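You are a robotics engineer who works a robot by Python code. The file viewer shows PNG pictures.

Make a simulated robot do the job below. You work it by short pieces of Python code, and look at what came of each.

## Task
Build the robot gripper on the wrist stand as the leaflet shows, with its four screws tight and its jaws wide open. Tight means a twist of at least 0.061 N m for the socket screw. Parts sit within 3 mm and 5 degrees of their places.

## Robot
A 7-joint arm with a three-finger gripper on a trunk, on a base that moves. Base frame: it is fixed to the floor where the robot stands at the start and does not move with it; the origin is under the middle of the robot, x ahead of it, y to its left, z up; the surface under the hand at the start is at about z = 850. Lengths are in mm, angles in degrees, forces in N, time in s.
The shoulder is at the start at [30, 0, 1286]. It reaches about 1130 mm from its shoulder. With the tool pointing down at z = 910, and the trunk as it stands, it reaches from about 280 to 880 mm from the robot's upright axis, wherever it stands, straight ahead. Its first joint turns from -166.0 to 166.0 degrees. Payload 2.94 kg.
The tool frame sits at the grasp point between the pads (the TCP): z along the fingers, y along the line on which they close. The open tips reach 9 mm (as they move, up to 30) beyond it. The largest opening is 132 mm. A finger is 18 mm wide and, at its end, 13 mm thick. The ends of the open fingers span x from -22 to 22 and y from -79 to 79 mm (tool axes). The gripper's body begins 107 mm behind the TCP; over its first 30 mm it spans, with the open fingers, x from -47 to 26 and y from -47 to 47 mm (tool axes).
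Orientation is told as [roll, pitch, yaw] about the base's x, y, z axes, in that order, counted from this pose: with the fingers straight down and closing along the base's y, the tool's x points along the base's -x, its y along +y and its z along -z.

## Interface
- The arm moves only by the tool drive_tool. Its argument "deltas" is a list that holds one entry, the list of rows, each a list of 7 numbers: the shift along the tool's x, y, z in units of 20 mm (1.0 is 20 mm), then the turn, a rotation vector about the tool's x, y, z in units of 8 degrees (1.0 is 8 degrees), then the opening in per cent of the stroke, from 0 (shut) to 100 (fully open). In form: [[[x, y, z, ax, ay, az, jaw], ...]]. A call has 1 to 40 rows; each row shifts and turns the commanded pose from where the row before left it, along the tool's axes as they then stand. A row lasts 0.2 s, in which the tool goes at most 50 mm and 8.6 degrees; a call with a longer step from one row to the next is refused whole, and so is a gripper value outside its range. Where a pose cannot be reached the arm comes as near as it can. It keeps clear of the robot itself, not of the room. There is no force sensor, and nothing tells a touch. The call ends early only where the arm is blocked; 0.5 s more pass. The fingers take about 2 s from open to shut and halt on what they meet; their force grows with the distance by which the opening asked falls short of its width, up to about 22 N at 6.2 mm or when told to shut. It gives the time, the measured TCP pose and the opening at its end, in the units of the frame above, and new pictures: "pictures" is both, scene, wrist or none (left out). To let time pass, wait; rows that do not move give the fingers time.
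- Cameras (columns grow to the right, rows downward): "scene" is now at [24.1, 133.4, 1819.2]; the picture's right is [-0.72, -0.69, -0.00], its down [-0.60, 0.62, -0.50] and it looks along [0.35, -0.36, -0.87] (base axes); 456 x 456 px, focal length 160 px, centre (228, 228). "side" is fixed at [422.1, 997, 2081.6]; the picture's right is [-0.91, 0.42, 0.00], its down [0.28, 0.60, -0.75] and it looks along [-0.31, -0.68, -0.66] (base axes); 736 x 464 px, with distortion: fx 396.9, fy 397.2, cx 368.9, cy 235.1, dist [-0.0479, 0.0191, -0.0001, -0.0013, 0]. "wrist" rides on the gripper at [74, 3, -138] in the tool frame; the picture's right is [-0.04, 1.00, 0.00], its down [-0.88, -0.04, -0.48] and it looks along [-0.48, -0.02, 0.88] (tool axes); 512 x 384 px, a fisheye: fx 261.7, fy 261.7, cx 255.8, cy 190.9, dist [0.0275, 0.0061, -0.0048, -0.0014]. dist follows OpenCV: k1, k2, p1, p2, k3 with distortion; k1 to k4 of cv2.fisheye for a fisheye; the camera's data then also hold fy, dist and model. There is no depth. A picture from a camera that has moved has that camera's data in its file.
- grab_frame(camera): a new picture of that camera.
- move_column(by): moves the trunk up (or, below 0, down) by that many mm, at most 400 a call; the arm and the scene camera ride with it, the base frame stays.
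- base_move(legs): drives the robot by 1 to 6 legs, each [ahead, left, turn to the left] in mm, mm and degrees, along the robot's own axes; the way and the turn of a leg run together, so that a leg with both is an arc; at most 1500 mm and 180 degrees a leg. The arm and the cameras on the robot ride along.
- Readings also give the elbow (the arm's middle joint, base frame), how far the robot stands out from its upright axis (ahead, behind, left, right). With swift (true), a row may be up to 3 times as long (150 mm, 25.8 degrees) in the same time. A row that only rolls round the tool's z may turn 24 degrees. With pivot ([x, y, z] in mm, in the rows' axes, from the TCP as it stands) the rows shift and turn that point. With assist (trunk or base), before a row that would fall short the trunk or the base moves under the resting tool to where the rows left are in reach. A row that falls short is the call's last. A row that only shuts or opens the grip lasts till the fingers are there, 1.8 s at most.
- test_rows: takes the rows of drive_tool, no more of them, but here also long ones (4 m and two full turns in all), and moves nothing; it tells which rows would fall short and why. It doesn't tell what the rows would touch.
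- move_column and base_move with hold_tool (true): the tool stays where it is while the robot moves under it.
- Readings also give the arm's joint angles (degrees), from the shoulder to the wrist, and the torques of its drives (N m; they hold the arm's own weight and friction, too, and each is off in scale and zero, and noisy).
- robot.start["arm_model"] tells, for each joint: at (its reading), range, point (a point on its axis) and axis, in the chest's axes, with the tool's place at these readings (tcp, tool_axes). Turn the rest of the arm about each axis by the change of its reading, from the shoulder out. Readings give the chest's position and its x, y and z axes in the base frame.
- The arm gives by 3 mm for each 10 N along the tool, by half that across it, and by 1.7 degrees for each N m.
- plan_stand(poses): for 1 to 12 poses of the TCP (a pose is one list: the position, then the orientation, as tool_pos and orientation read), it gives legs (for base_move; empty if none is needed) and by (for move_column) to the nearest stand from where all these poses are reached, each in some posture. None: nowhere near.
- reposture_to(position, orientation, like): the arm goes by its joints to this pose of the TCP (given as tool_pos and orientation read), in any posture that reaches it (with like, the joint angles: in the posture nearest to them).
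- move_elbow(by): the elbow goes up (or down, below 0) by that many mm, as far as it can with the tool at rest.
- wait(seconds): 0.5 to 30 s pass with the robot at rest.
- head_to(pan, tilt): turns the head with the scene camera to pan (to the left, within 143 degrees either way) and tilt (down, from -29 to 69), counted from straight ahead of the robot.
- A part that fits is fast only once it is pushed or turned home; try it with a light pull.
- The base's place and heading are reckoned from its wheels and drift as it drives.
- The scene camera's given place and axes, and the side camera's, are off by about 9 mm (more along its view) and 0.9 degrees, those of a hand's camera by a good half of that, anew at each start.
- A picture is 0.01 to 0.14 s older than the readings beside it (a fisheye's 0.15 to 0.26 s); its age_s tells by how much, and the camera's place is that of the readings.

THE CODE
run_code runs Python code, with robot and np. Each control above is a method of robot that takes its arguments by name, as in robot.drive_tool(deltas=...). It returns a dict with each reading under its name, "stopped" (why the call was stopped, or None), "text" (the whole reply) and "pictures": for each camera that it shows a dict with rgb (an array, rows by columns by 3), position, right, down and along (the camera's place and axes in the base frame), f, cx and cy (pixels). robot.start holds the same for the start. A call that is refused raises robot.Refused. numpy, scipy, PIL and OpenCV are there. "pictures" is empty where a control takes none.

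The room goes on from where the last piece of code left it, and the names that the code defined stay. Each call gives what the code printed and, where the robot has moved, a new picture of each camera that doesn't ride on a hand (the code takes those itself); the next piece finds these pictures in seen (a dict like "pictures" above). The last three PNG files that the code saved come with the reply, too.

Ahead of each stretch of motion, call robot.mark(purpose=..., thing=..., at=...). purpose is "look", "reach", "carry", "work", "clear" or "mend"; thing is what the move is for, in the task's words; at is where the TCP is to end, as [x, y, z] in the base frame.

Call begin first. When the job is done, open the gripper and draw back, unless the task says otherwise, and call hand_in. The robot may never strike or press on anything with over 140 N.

Request:
begin()

```text
The code runs in /workdir/runs/start0.
clock: 0.0
tool_pos: [221.0, -446.9, 1169.0]
orientation: [0.1, 0.1, 0.0]
gripper_width: 132.1
joint angles: [66.9, 2.1, 26.1, 104.3, 0.0, 47.5, -67.0]
joint torques: [0.0, -20.95, -18.75, -12.79, 0.0, 0.01, 0.01]
elbow: [88.3, -137.5, 1686.9]
trunk travel left (down, up): [-350.0, 190.0]
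robot x, y, heading: [2.0, -1.1, -0.2]
stands out: [280.0, 298.0, 270.0, 535.0]
chest position: [2.3, -3.5, 1285.2]
chest axes: [[1.0, 0.0, -0.0018], [0.0, 1.0, 0.0021], [0.0018, -0.0021, 1.0]]
head pan, tilt: [-46.1, 59.8]
at 0 s; pictures: scene, side
```

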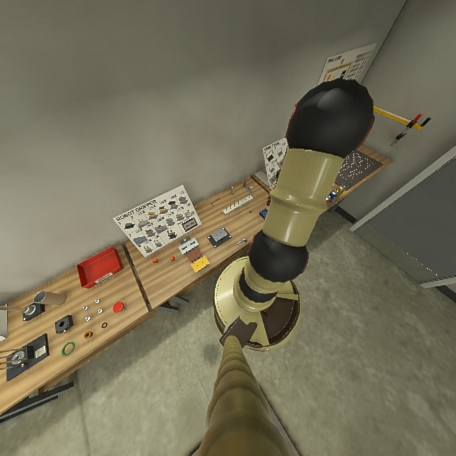

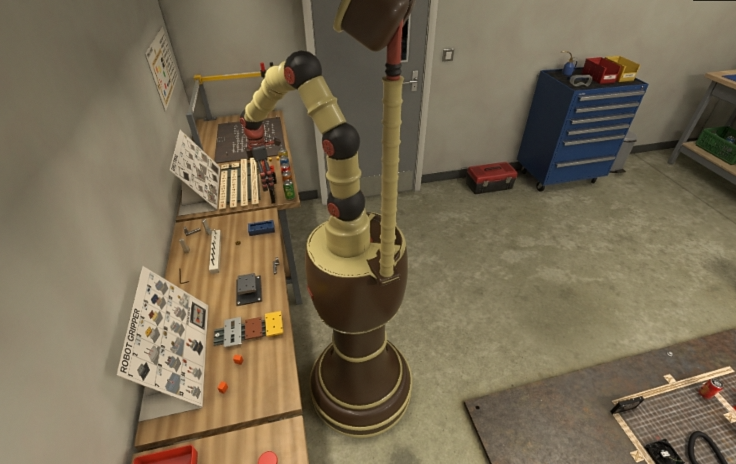

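```python
import numpy as np, cv2, os, json
from PIL import Image
print(os.getcwd())
s=robot.start
for k,v in s.items():
    if k not in('pictures','text'): print(k, v)
for k,p in s['pictures'].items():
    print(k,{a:b for a,b in p.items() if a!='rgb'}, p['rgb'].shape)
def save(img,name,box=None,scale=1):
    if box is not None:
        img=img[box[1]:box[3],box[0]:box[2]]
    if scale!=1:
        img=cv2.resize(img,None,fx=scale,fy=scale,interpolation=cv2.INTER_CUBIC)
    Image.fromarray(img).save(name)
save(s['pictures']['scene']['rgb'],'a.png',(100,160,290,300),6)
save(s['pictures']['side']['rgb'],'b.png',(100,190,320,430),5)
w=robot.grab_frame(camera='wrist')
print(w.keys())
print(w['text'])
save(w['pictures']['wrist']['rgb'],'c.png',None,2)
```

```text
/workdir/runs/start0
stopped None
clock 0.0
tool_pos [221.0, -446.9, 1169.0]
orientation [0.1, 0.1, 0.0]
gripper_width 132.1
joint angles [66.9, 2.1, 26.1, 104.3, 0.0, 47.5, -67.0]
joint torques [0.0, -20.95, -18.75, -12.79, 0.0, 0.01, 0.01]
elbow [88.3, -137.5, 1686.9]
trunk travel left (down, up) [-350.0, 190.0]
robot x, y, heading [2.0, -1.1, -0.2]
stands out [280.0, 298.0, 270.0, 535.0]
chest position [2.3, -3.5, 1285.2]
chest axes [[1.0, 0.0, -0.0018], [0.0, 1.0, 0.0021], [0.0018, -0.0021, 1.0]]
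head pan, tilt [-46.1, 59.8]
arm_model {'at': [66.94, 2.06, 26.07, 104.33, 0.02, 47.47, -66.96], 'range': [[-164.0, 164.0], [-84.0, 118.0], [-26.0, 95.0], [2.0, 147.0], [-164.0, 164.0], [-115.0, 115.0], [-172.0, 172.0]], 'point': [[28.0, 2.3, -176.9], [27.7, 2.7, 1.1], [30.4, -4.2, 224.6], [85.8, -134.6, 402.6], [135.0, -250.2, 344.4], [216.5, -441.2, 155.5], [216.7, -441.4, 85.5]], 'axis': [[0.0018, -0.0021, -1.0], [0.9201, 0.3917, 0.0008], [0.9201, 0.3917, 0.0008], [0.9201, 0.3917, 0.0008], [0.2902, -0.6803, -0.673], [0.9202, 0.3915, 0.0011], [0.0025, -0.0032, -1.0]], 'slides': [False, False, False, False, False, False, False], 'tcp': [217.2, -442.0, -112.5], 'tool_axes': [[-1.0, 0.0, -0.0025], [0.0, 1.0, -0.0032], [0.0025, -0.0032, -1.0]]}
scene {'position': array([  24.1,  133.4, 1819.2]), 'right': array([-7.203e-01, -6.936e-01, -2.000e-04]), 'down': array([-0.6003,  0.6236, -0.5008]), 'along': array([ 0.3474, -0.3606, -0.8656]), 'f': 159.9, 'cx': 228.0, 'cy': 228.0, 'age_s': 0.088} (456, 456, 3)
wrist {'position': array([ 146.9, -443.8, 1306.8]), 'right': array([0.0431, 0.9991, 0.0011]), 'down': array([ 0.8792, -0.0384,  0.4749]), 'along': array([ 0.4745, -0.0194, -0.88  ]), 'f': 261.7, 'cx': 255.8, 'cy': 190.9, 'fy': 261.7, 'dist': array([ 0.0275,  0.0061, -0.0048, -0.0014]), 'model': 'fisheye', 'age_s': 0.241} (384, 512, 3)
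side {'position': array([ 422.1,  997. , 2081.6]), 'right': array([-0.9084,  0.4182,  0.    ]), 'down': array([ 0.2763,  0.6002, -0.7507]), 'along': array([-0.3139, -0.6819, -0.6607]), 'f': 396.9, 'cx': 368.9, 'cy': 235.1, 'fy': 397.2, 'dist': array([-0.0479,  0.0191, -0.0001, -0.0013,  0.    ]), 'model': 'radial', 'age_s': 0.079} (464, 736, 3)
dict_keys(['stopped', 'text', 'taken', 'pictures'])
taken
at 0 s; pictures: a.png, b.png, c.png
```

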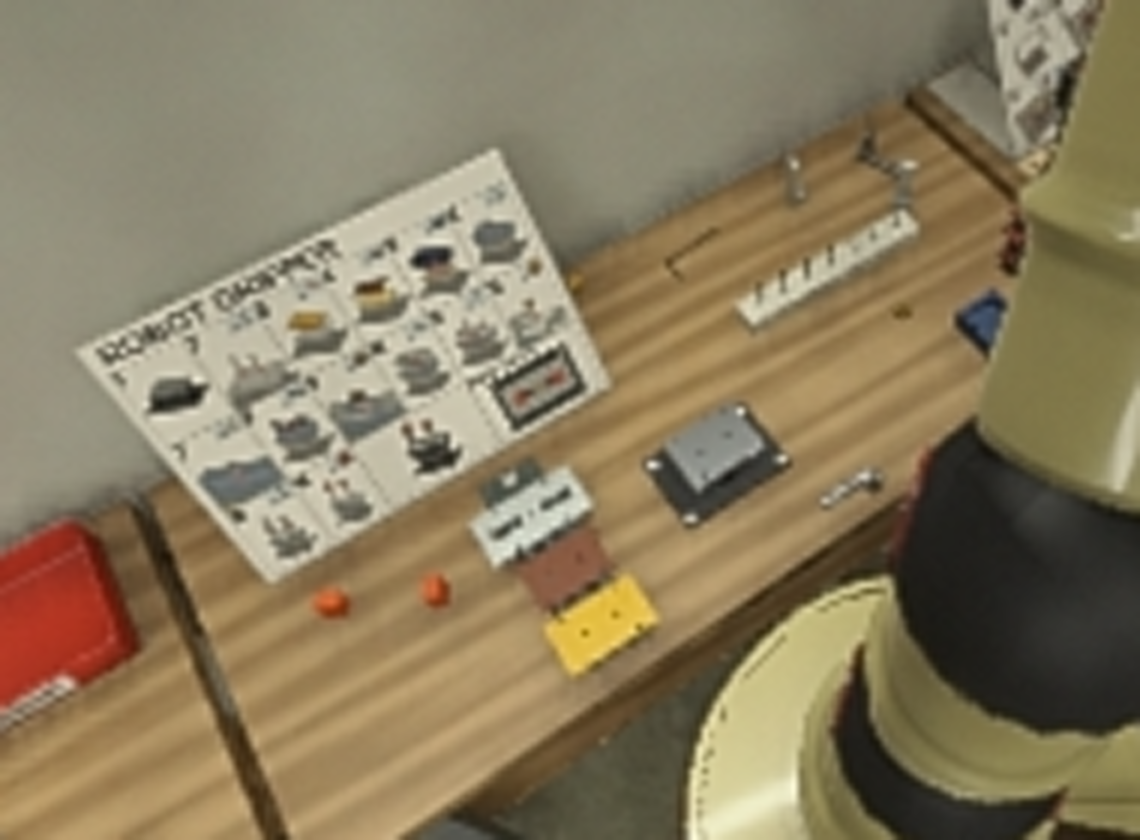

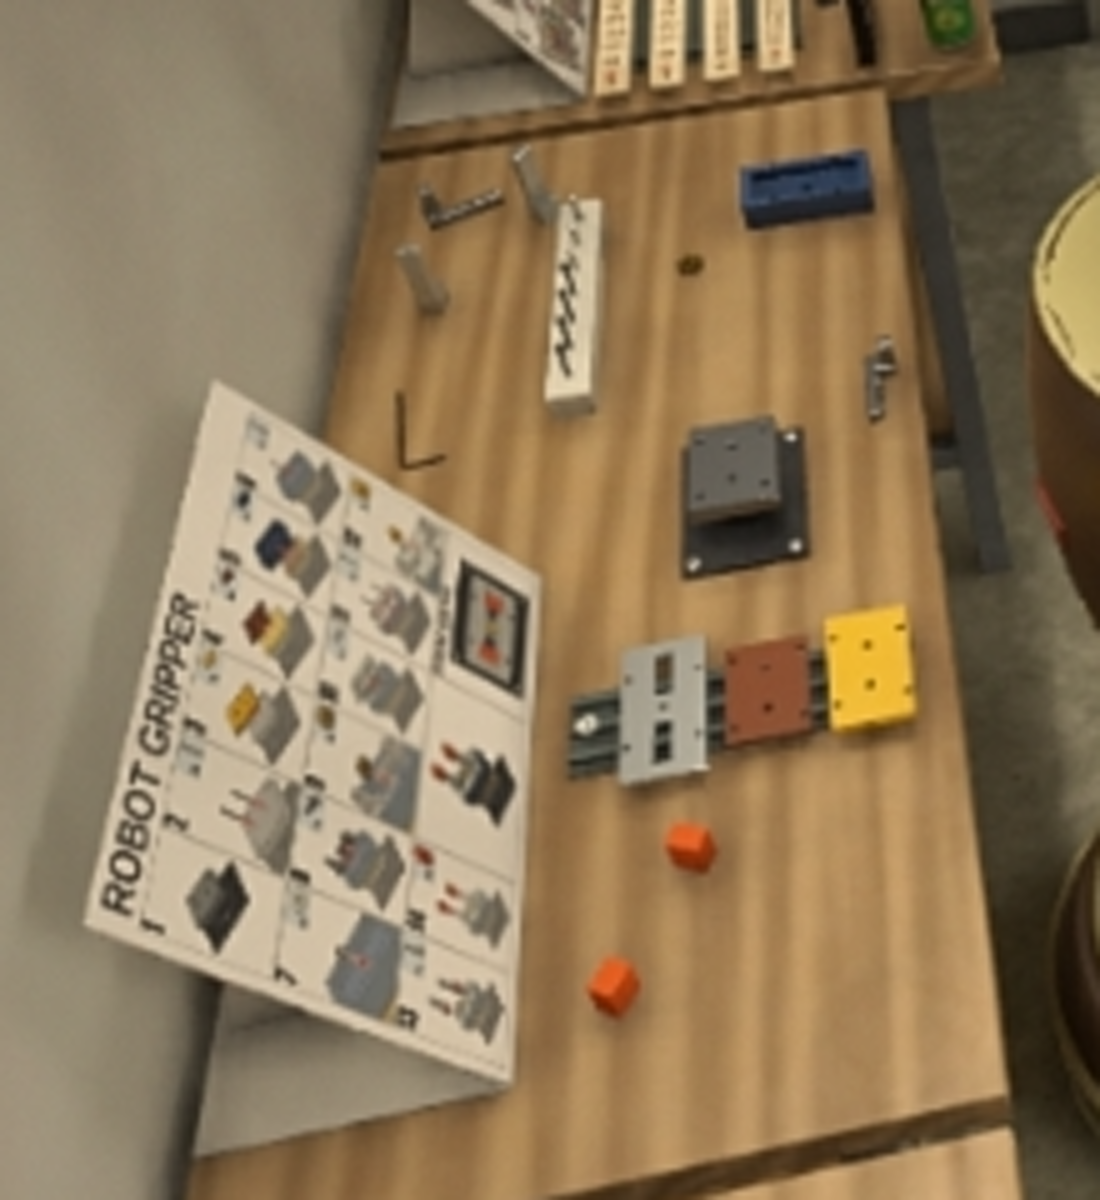

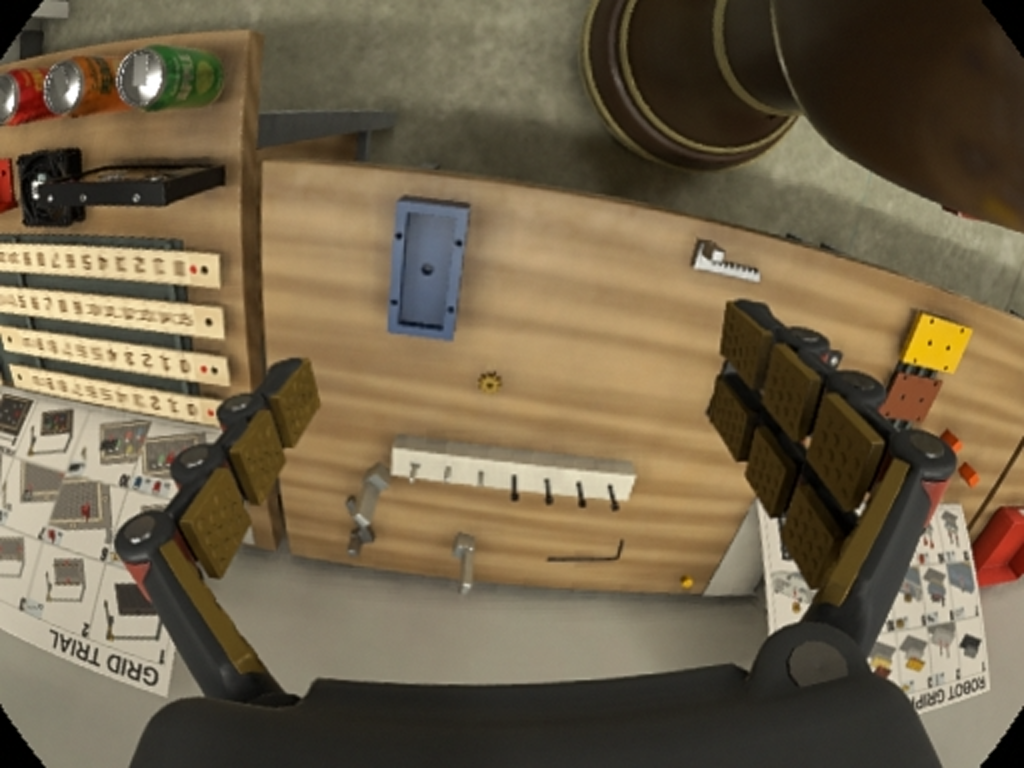

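```python
lib = r'''
import numpy as np, cv2, pickle, time
from PIL import Image
from scipy.spatial.transform import Rotation as Rot
R0=np.diag([-1.,1,-1])
def o2R(o): return Rot.from_euler('xyz',o,degrees=True).as_matrix()@R0
def R2o(R): return Rot.from_matrix(R@R0.T).as_euler('xyz',degrees=True)
def save(img,name,box=None,scale=1,interp=cv2.INTER_CUBIC):
    if box is not None:
        img=img[max(0,box[1]):box[3],max(0,box[0]):box[2]]
    if scale!=1:
        img=cv2.resize(img,None,fx=scale,fy=scale,interpolation=interp)
    Image.fromarray(np.ascontiguousarray(img)).save(name)
def camR(c): return np.stack([c['right'],c['down'],c['along']],1)
def proj(c,P):
    P=np.asarray(P,float); sh=P.shape[:-1]
    X=(P.reshape(-1,3)-c['position'])@camR(c)
    m=c.get('model'); fx=c['f']; fy=c.get('fy',fx)
    if m=='fisheye':
        r=np.hypot(X[:,0],X[:,1])+1e-12; th=np.arctan2(r,X[:,2]); k=c['dist']
        td=th*(1+k[0]*th**2+k[1]*th**4+k[2]*th**6+k[3]*th**8)
        u=X[:,0]/r*td; v=X[:,1]/r*td
    else:
        u=X[:,0]/X[:,2]; v=X[:,1]/X[:,2]
        if m=='radial':
            k1,k2,p1,p2,k3=c['dist']; r2=u*u+v*v; g=1+k1*r2+k2*r2**2+k3*r2**3
            u,v=u*g+2*p1*u*v+p2*(r2+2*u*u), v*g+p1*(r2+2*v*v)+2*p2*u*v
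    return np.stack([u*fx+c['cx'],v*fy+c['cy']],-1).reshape(sh+(2,))
def ray(c,uv):
    uv=np.asarray(uv,float); sh=uv.shape[:-1]; uv=uv.reshape(-1,2)
    m=c.get('model'); fx=c['f']; fy=c.get('fy',fx)
    u=(uv[:,0]-c['cx'])/fx; v=(uv[:,1]-c['cy'])/fy
    if m=='fisheye':
        td=np.hypot(u,v)+1e-12; th=td.copy(); k=c['dist']
        for _ in range(12):
            f=th*(1+k[0]*th**2+k[1]*th**4+k[2]*th**6+k[3]*th**8)-td
            d=1+3*k[0]*th**2+5*k[1]*th**4+7*k[2]*th**6+9*k[3]*th**8
            th-=f/d
        X=np.stack([u/td*np.sin(th),v/td*np.sin(th),np.cos(th)],1)
    else:
        if m=='radial':
            k1,k2,p1,p2,k3=c['dist']; x,y=u.copy(),v.copy()
            for _ in range(20):
                r2=x*x+y*y; g=1+k1*r2+k2*r2**2+k3*r2**3
                x,y=(u-2*p1*x*y-p2*(r2+2*x*x))/g,(v-p1*(r2+2*y*y)-2*p2*x*y)/g
            u,v=x,y
        X=np.stack([u,v,np.ones_like(u)],1); X/=np.linalg.norm(X,axis=1)[:,None]
    return (X@camR(c).T).reshape(sh+(3,))
def hit(c,uv,z):
    d=ray(c,uv); t=(z-c['position'][2])/d[...,2]
    return c['position']+d*t[...,None]
def tri(obs):
    A=np.zeros((3,3)); b=np.zeros(3)
    for c,uv in obs:
        d=ray(c,uv); M=np.eye(3)-np.outer(d,d); A+=M; b+=M@c['position']
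    P=np.linalg.solve(A,b)
    return P,[np.round(proj(c,P)-np.array(uv),2) for c,uv in obs]
def plane_view(c,O,U,V,w,h,s,interp=cv2.INTER_CUBIC):
    # picture of the plane O+u*U+v*V, u right, v down, s px per mm, centred on O
    uu,vv=np.meshgrid((np.arange(int(w*s))+.5)/s-w/2,(np.arange(int(h*s))+.5)/s-h/2)
    P=np.asarray(O,float)+uu[...,None]*np.asarray(U,float)+vv[...,None]*np.asarray(V,float)
    q=proj(c,P).astype(np.float32)
    return cv2.remap(c['rgb'],q[...,0],q[...,1],interp)
def top(c,x,y,z,w,h,s,grid=None):
    # top view: right=+x, up=+y
    im=plane_view(c,[x,y,z],[1,0,0],[0,-1,0],w,h,s).copy()
    if grid:
        for gx in np.arange(np.ceil((x-w/2)/grid)*grid,x+w/2,grid):
            px=int((gx-x+w/2)*s); cv2.line(im,(px,0),(px,8),(255,255,0),1); cv2.putText(im,'%g'%gx,(px-12,20),0,0.4,(255,255,0),1)
            for gy in np.arange(np.ceil((y-h/2)/grid)*grid,y+h/2,grid):
                py=int((y+h/2-gy)*s); cv2.drawMarker(im,(px,py),(0,255,255),cv2.MARKER_CROSS,5,1)
        for gy in np.arange(np.ceil((y-h/2)/grid)*grid,y+h/2,grid):
            py=int((y+h/2-gy)*s); cv2.putText(im,'%g'%gy,(2,py+4),0,0.4,(255,255,0),1)
    return im
'''
open('lib.py','w').write(lib); exec(lib)
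P0=s['pictures']
ims=[top(P0[k],450,-100,850,700,1200,0.8,100) for k in('scene','side','wrist')]
save(np.hstack(ims),'a.png')
# leaflet corners
sc=lambda x,y:(100+(x+.5)/6-.5,160+(y+.5)/6-.5); sd=lambda x,y:(100+(x+.5)/5-.5,190+(y+.5)/5-.5)
for a,b in [((76,349),(85,922)),((497,148),(217,380)),((611,385),(542,578)),((273,582),(512,1082))]:
    print(tri([(P0['scene'],sc(*a)),(P0['side'],sd(*b))]))
```

```text
(array([ 812.60999026,  219.48129099, 1099.65786542]), [array([-0.15, -0.71]), array([1.36, 0.68])])
(array([ 736.13899898, -198.30076959, 1098.22037805]), [array([-0.02, -0.33]), array([0.48, 0.37])])
(array([ 586.31978306, -171.8251465 ,  833.33098983]), [array([-0.06, -0.46]), array([0.77, 0.41])])
(array([662.56585735, 245.34444088, 833.44860472]), [array([-0.12, -0.74]), array([1.47, 0.5 ])])
at 0 s; pictures: a.png
```

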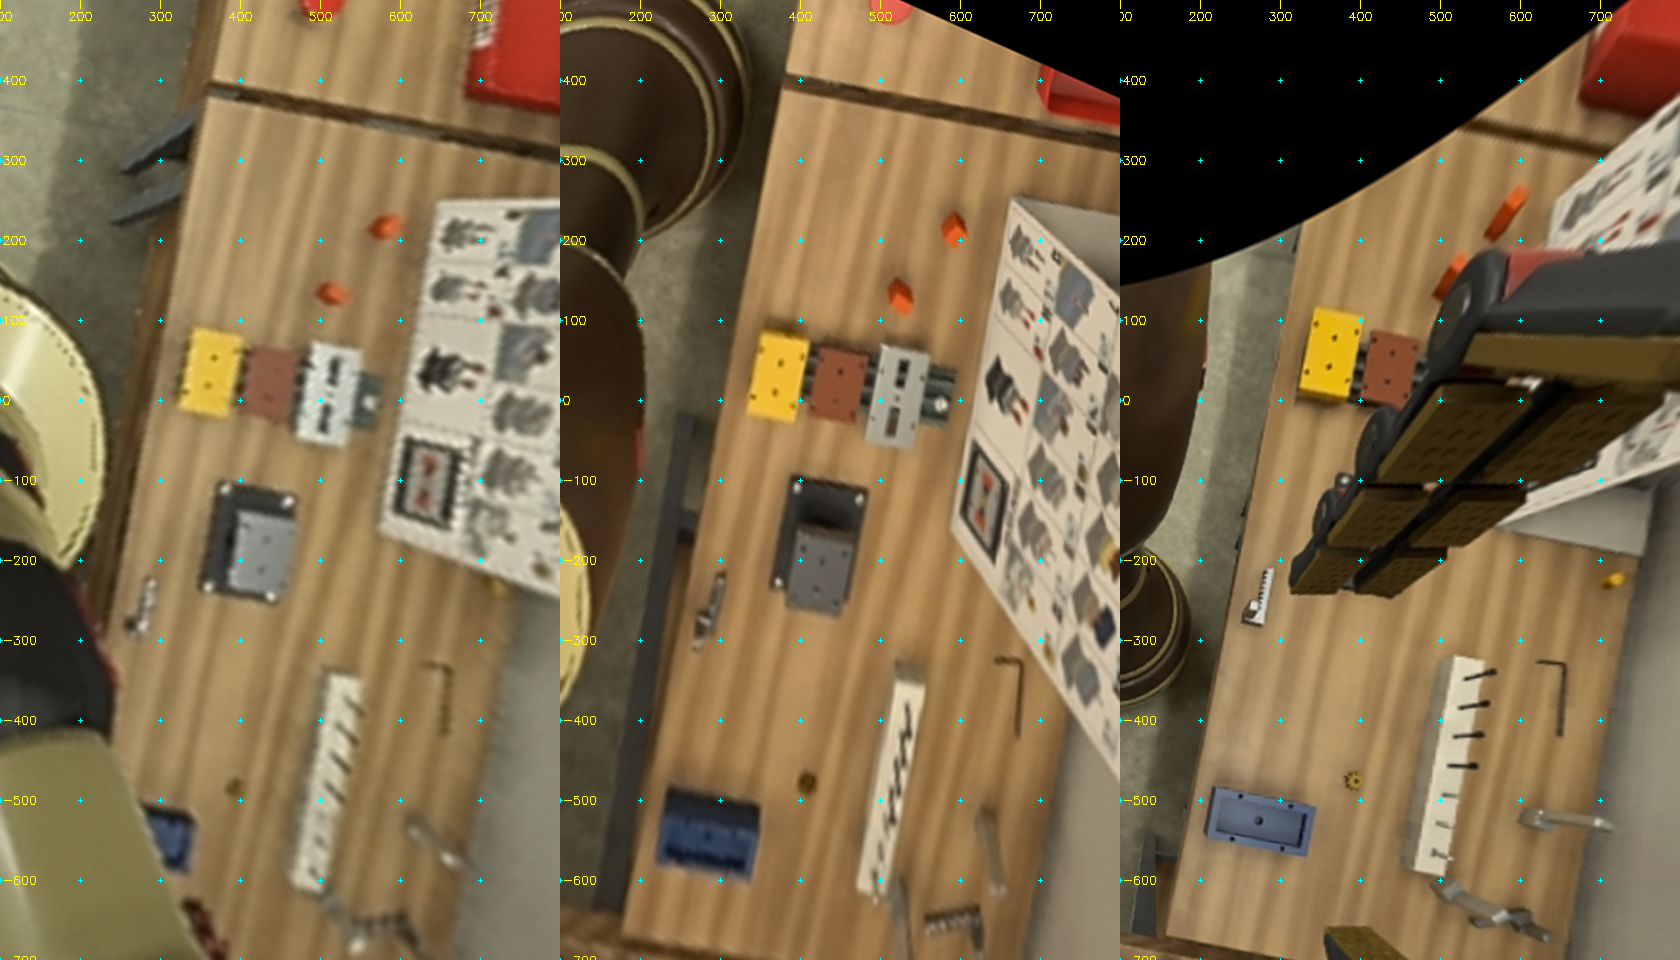

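```python
def warpq(c,quad,W,H):
    # quad: 4 pixel corners TL,TR,BR,BL -> rectified
    d=ray(c,np.array(quad,float))@camR(c); n=d[:,:2]/d[:,2:]
    Hm=cv2.getPerspectiveTransform(np.float32([[0,0],[W,0],[W,H],[0,H]]),np.float32(n))
    uu,vv=np.meshgrid(np.arange(W)+.5,np.arange(H)+.5)
    X=np.stack([uu,vv,np.ones_like(uu)],-1)@Hm.T
    X=X/X[...,2:]
    q=proj(c,c['position']+X@camR(c).T).astype(np.float32)
    return cv2.remap(c['rgb'],q[...,0],q[...,1],cv2.INTER_CUBIC)
acc=[robot.grab_frame(camera='side')['pictures']['side']['rgb'].astype(float) for i in range(6)]
print(np.std(acc,0).mean())
c=dict(P0['side']); c['rgb']=np.mean(acc,0).round().astype(np.uint8)
save(warpq(c,[sd(85,922),sd(217,380),sd(542,578),sd(512,1082)],1272,915),'a.png')
save(c['rgb'],'b.png',(160,200,310,320),8)
```

```text
0.663625144151313
at 0 s; pictures: a.png, b.png
```

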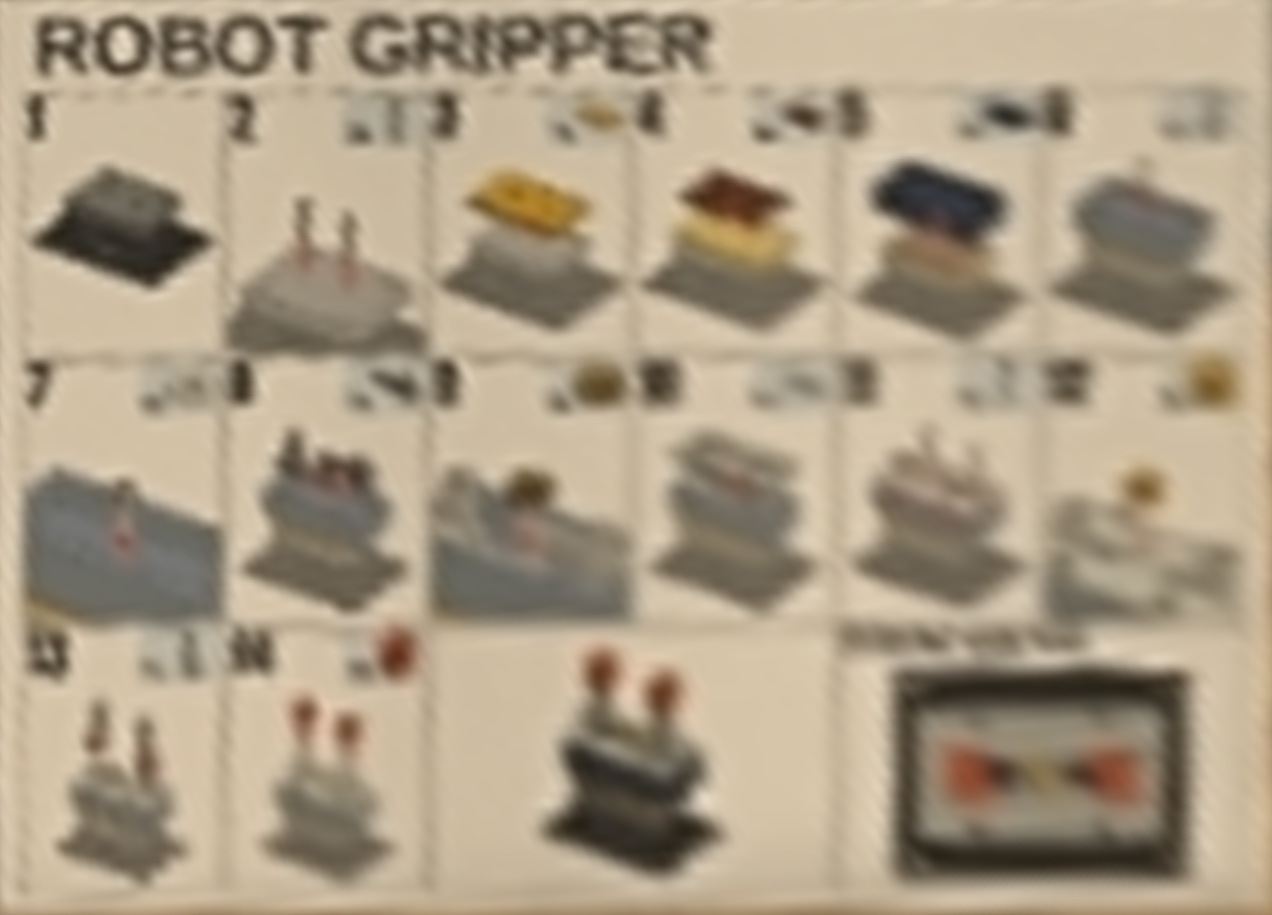

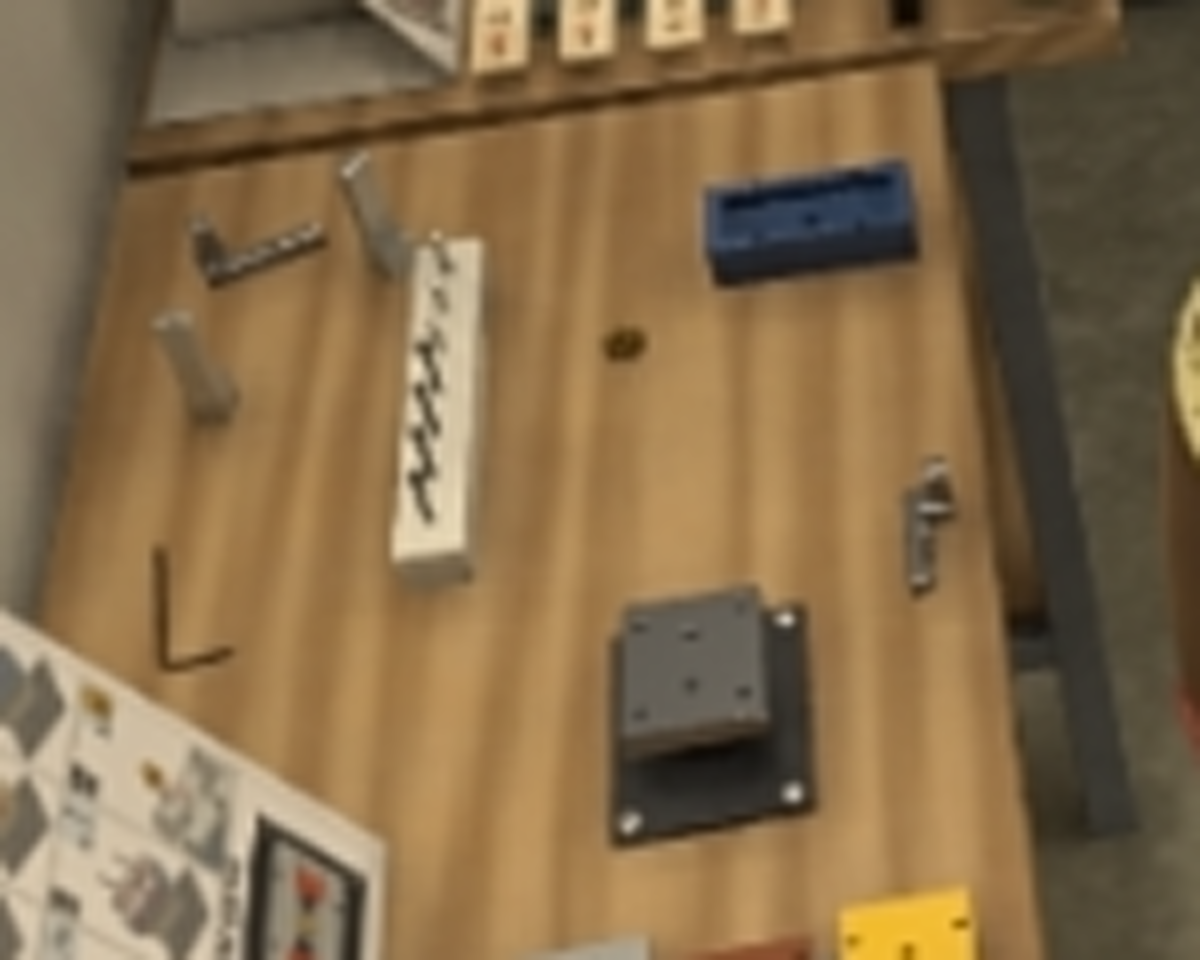

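```python
lib2 = r'''
from scipy.spatial.transform import Slerp
class S: pass
def setcmd(p,R,jaw=None):
    S.p=np.array(p,float); S.R=np.array(R,float)
    if jaw is not None: S.jaw=jaw
def note(r):
    S.last=r; S.mp=np.array(r['tool_pos'],float); S.mR=o2R(r['orientation']); S.w=r['gripper_width']
def rows_from(poses,p=None,R=None):
    p=S.p.copy() if p is None else p; R=S.R.copy() if R is None else R; rows=[]
    for q,Q,j in poses:
        d=R.T@(q-p)/20; w=Rot.from_matrix(R.T@Q).as_rotvec(degrees=True)/8
        rows.append([float(a) for a in list(d)+list(w)+[j]]); p=q; R=Q
    return rows
def plan(wps,v=40.,wv=7.5,blend=25.,acc=14.,nmin=1):
    # wps: (pos,R or None,jaw or None); one flowing path through them with rounded corners
    P=[S.p]; Rs=[S.R]; J=[S.jaw]
    for w in wps:
        w=list(w)+[None]*(3-len(w))
        P.append(np.array(w[0],float)); Rs.append(Rs[-1] if w[1] is None else w[1]); J.append(J[-1] if w[2] is None else w[2])
    L=[max(np.linalg.norm(P[i+1]-P[i]),np.degrees(Rot.from_matrix(Rs[i].T@Rs[i+1]).magnitude())*v/wv,1e-3) for i in range(len(wps))]
    cs=np.r_[0,np.cumsum(L)]; T=cs[-1]; P=np.array(P); sl=Slerp(cs,Rot.from_matrix(Rs))
    lin=lambda s:np.array([np.interp(s,cs,P[:,k]) for k in range(3)])
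    def pos(s):
        for i in range(1,len(cs)-1):
            b=min(blend,L[i-1]/2,L[i]/2)
            if b>0 and abs(s-cs[i])<b:
                t=(s-cs[i]+b)/(2*b); return (1-t)**2*lin(cs[i]-b)+2*t*(1-t)*P[i]+t*t*lin(cs[i]+b)
        return lin(s)
    n=max(nmin,1)
    while True:
        k=np.arange(n); prof=np.minimum(np.minimum((k+1)*acc,(n-k)*acc),v)
        if prof.sum()>=T-1e-9: break
        n+=1
    ss=np.minimum(np.cumsum(prof)/prof.sum()*T,T)
    out=[]
    for s_ in ss:
        i=min(np.searchsorted(cs,s_-1e-9,side='left'),len(cs)-1); i=max(i,1)
        out.append((pos(s_),sl(s_).as_matrix(),J[i]))
    return out
def run(poses,pic='wrist',quiet=False,**kw):
    r=None
    for i in range(0,len(poses),40):
        ch=poses[i:i+40]; last=i+40>=len(poses)
        a=dict(deltas=[rows_from(ch)],**kw)
        if last and pic: a['pictures']=pic
        r=robot.drive_tool(**a); note(r)
        setcmd(*ch[-1])
        if r['stopped']:
            print('STOPPED',r['stopped']); print(r['text']); S.stop=True; break
    if not quiet: status()
    return r
def status():
    r=S.last
    print('t',r['clock'],'pos',r['tool_pos'],'ori',r['orientation'],'w',r['gripper_width'],'err',np.round(S.mp-S.p,1),np.round(Rot.from_matrix(S.mR@S.R.T).as_rotvec(degrees=True),2),'\n  q',r['joint angles'],'tq',r['joint torques'],'chest z',r['chest position'][2])
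def go(wps,pic=None,quiet=False,extra=0,**kw):
    ps=plan(wps,**kw); ps+= [ps[-1]]*extra
    return run(ps,pic=pic,quiet=quiet)
def test(wps,**kw):
    r=robot.test_rows(deltas=[rows_from(plan(wps,**kw))[:40]]); print(r['text'])
def grip(j,quiet=False):
    return run([(S.p,S.R,j)],pic=None,quiet=quiet)
F={}
def snap(name,n=3):
    ps=[robot.grab_frame(camera='wrist')['pictures']['wrist'] for i in range(n)]
    c=dict(ps[-1]); c['rgb']=np.mean([p['rgb'].astype(float) for p in ps],0).round().astype(np.uint8)
    c['tp']=S.mp.copy(); c['tR']=S.mR.copy(); c['cp']=S.p.copy(); c['cR']=S.R.copy(); c['w']=S.w; c['q']=S.last['joint angles']; c['tq']=S.last['joint torques']; c['chest']=S.last['chest position']
    F[name]=c; pickle.dump(c,open('f_%s.pkl'%name,'wb')); return c
'''
open('lib2.py','w').write(lib2); exec(lib2)
note(s); setcmd(S.mp,S.mR,100)
c=snap('start')
print(S.mR.T@(c['position']-S.mp), S.mR.T@camR(c))
Rl=o2R([0,-31,-10.4])
nL=np.array([-0.855,0.156,0.497]); UL=np.array([-0.18,-0.984,0]); VL=np.cross(nL,UL); print(VL)
CL=np.array([685,35,982.])
def tcp_for_cam(cp,R): return cp-R@np.array([74,3,-138.])
pA=tcp_for_cam(CL+105*UL+35*VL+235*nL,Rl); print(pA)
test([([440,-230,1090],o2R([0,-5,-10.4]))])
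test([([440,-230,1090],o2R([0,-5,-10.4])),(pA,Rl)])
```

```text
[  74.34039339    3.34027544 -137.66484108] [[-4.30980145e-02 -8.78369804e-01 -4.76035166e-01]
 [ 9.99100529e-01 -3.75684081e-02 -2.09344117e-02]
 [ 5.68537383e-04 -4.76500064e-01  8.79135303e-01]]
[ 0.489048 -0.08946   0.8694  ]
[ 614.04602741  -62.0226566  1049.04773005]
every row is in reach
every row is in reach
at 0 s; pictures: scene, side
```

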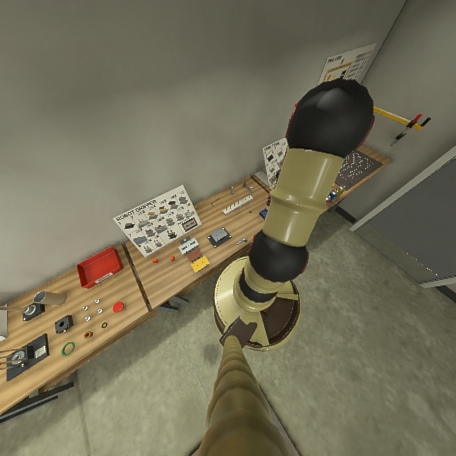

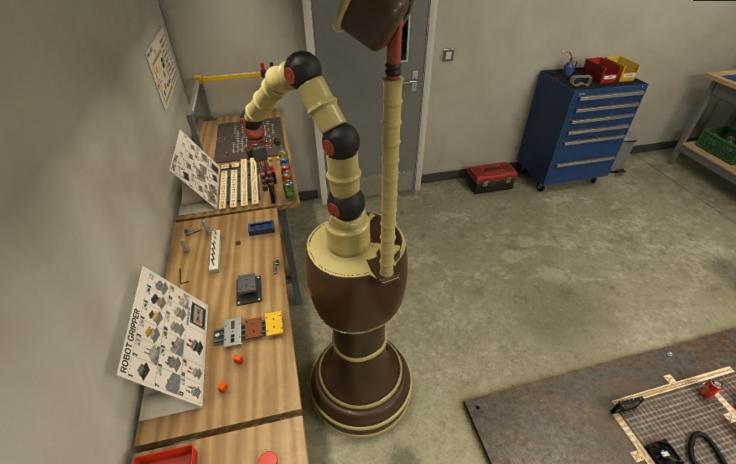

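```python
robot.mark(purpose='look',thing='leaflet',at=[614,-62,1049])
go([([445,-225,1070],o2R([0,-5,-10.4]))])
c=snap('m1'); save(c['rgb'],'a.png',None,2.5)
go([(pA,Rl)])
c=snap('l1'); save(c['rgb'],'b.png',None,2.5)
```

```text
t 3.4 pos [444.9, -224.3, 1070.8] ori [0.2, -5.2, -10.5] w 132.1 err [-0.1  0.7  0.8] [ 0.16 -0.23 -0.08] 
  q [29.5, 3.6, 33.8, 109.2, 4.0, 28.5, -22.6] tq [0.38, -20.5, -18.87, -10.69, 0.05, -0.19, 0.01] chest z 1284.5
t 5.7 pos [614.7, -58.2, 1050.8] ori [-0.2, -31.3, -10.4] w 132.1 err [0.7 3.8 1.8] [-0.22 -0.26 -0.1 ] 
  q [4.3, -9.0, 60.1, 92.4, -32.7, 6.1, 37.8] tq [0.54, -20.07, -21.82, -11.53, -0.02, -1.24, 0.01] chest z 1259.0
at 6 s; pictures: scene, side, a.png, b.png
```

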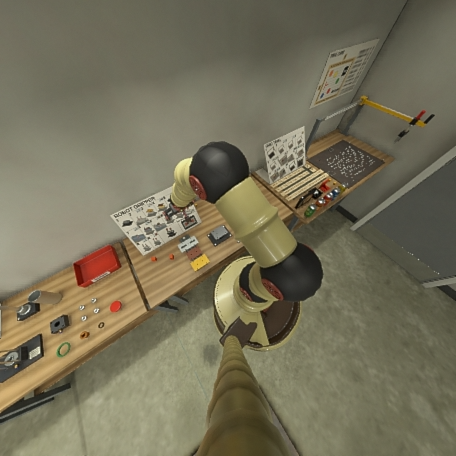

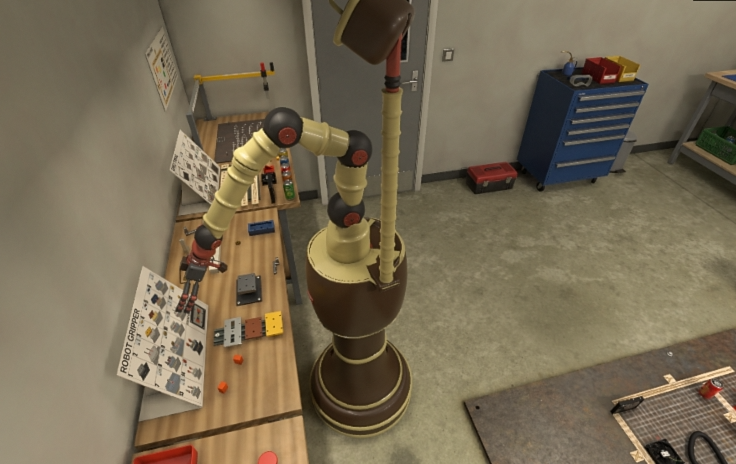

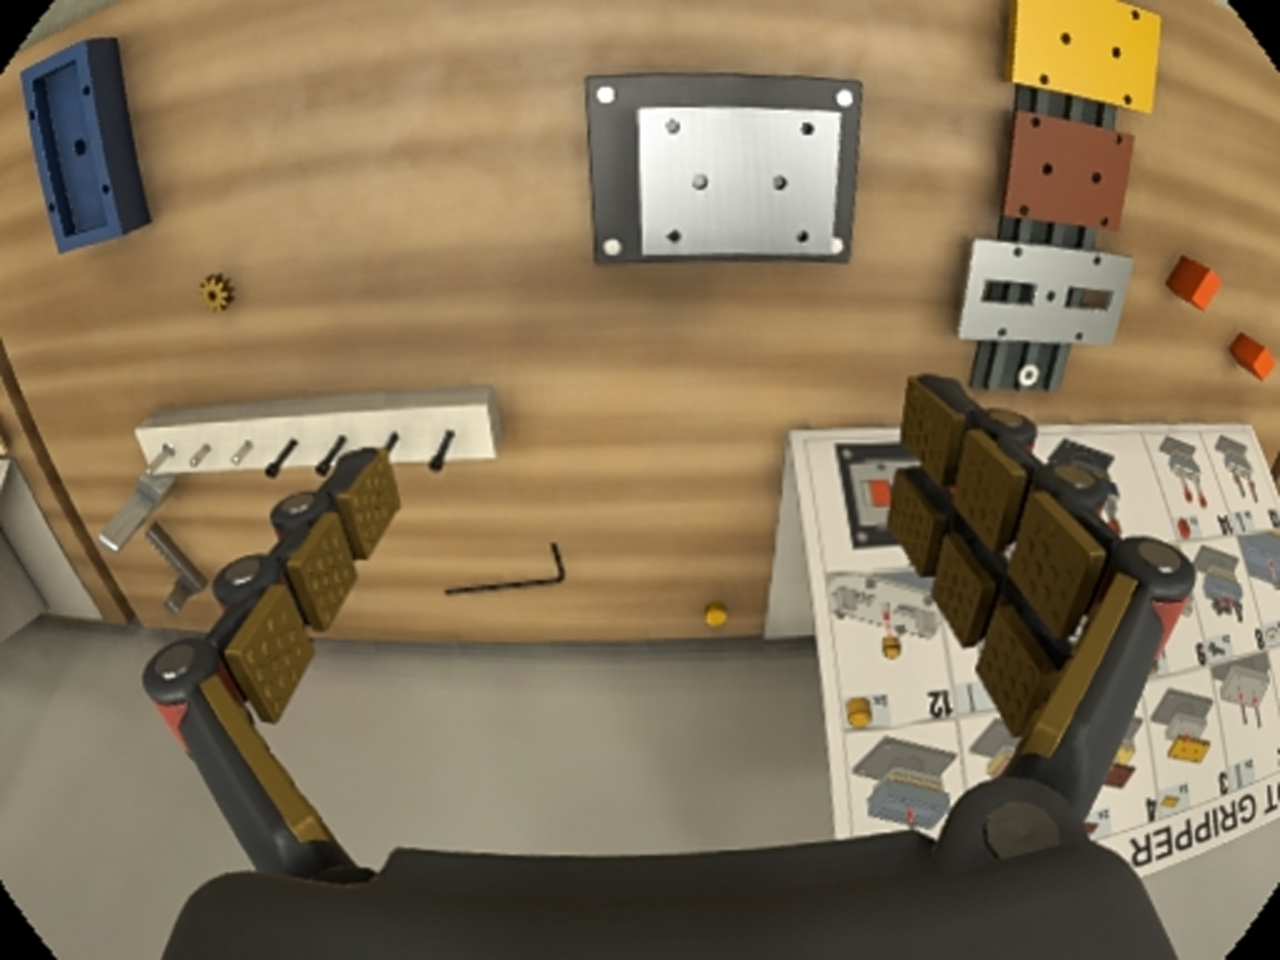

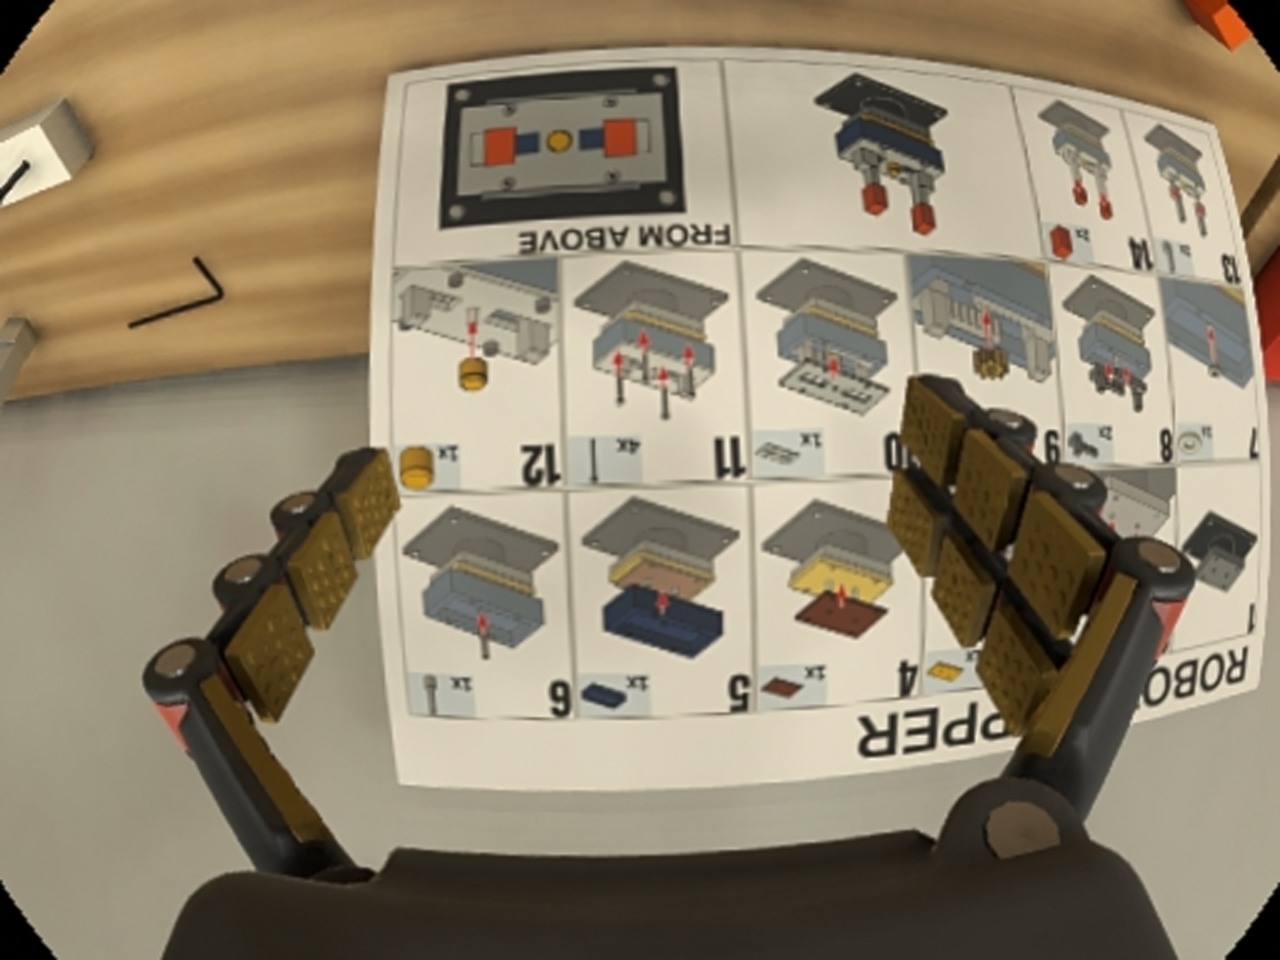

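```python
def u(x,y,s=2.5,o=(0,0)): return (o[0]+(x+.5)/s-.5,o[1]+(y+.5)/s-.5)
c=F['l1']
print(tri([(c,u(388,74)),(F['m1'],u(790,431))]), tri([(c,u(1216,125)),(F['m1'],u(1251,426))]))
print(hit(c,u(388,74),850),hit(c,u(1216,125),850))
im=warpq(c,[u(1259,688),u(399,783),u(388,74),u(1216,125)],2544,1830)
save(im,'a.png',(1272,150,2544,1280))
save(im,'b.png',(0,700,1272,1830))
save(im,'c.png',(850,1230,2544,1830))
```

```text
(array([ 572.00485441, -156.4341258 ,  857.79262794]), [array([-0.02, -0.47]), array([-0.03,  0.34])]) (array([653.18360759, 257.0232526 , 852.01035837]), [array([-0.58, -0.17]), array([0.38, 0.02])])
[ 575.11141896 -160.31270496  850.        ] [654.62397109 260.35523358 850.        ]
at 6 s; pictures: a.png, b.png, c.png
```

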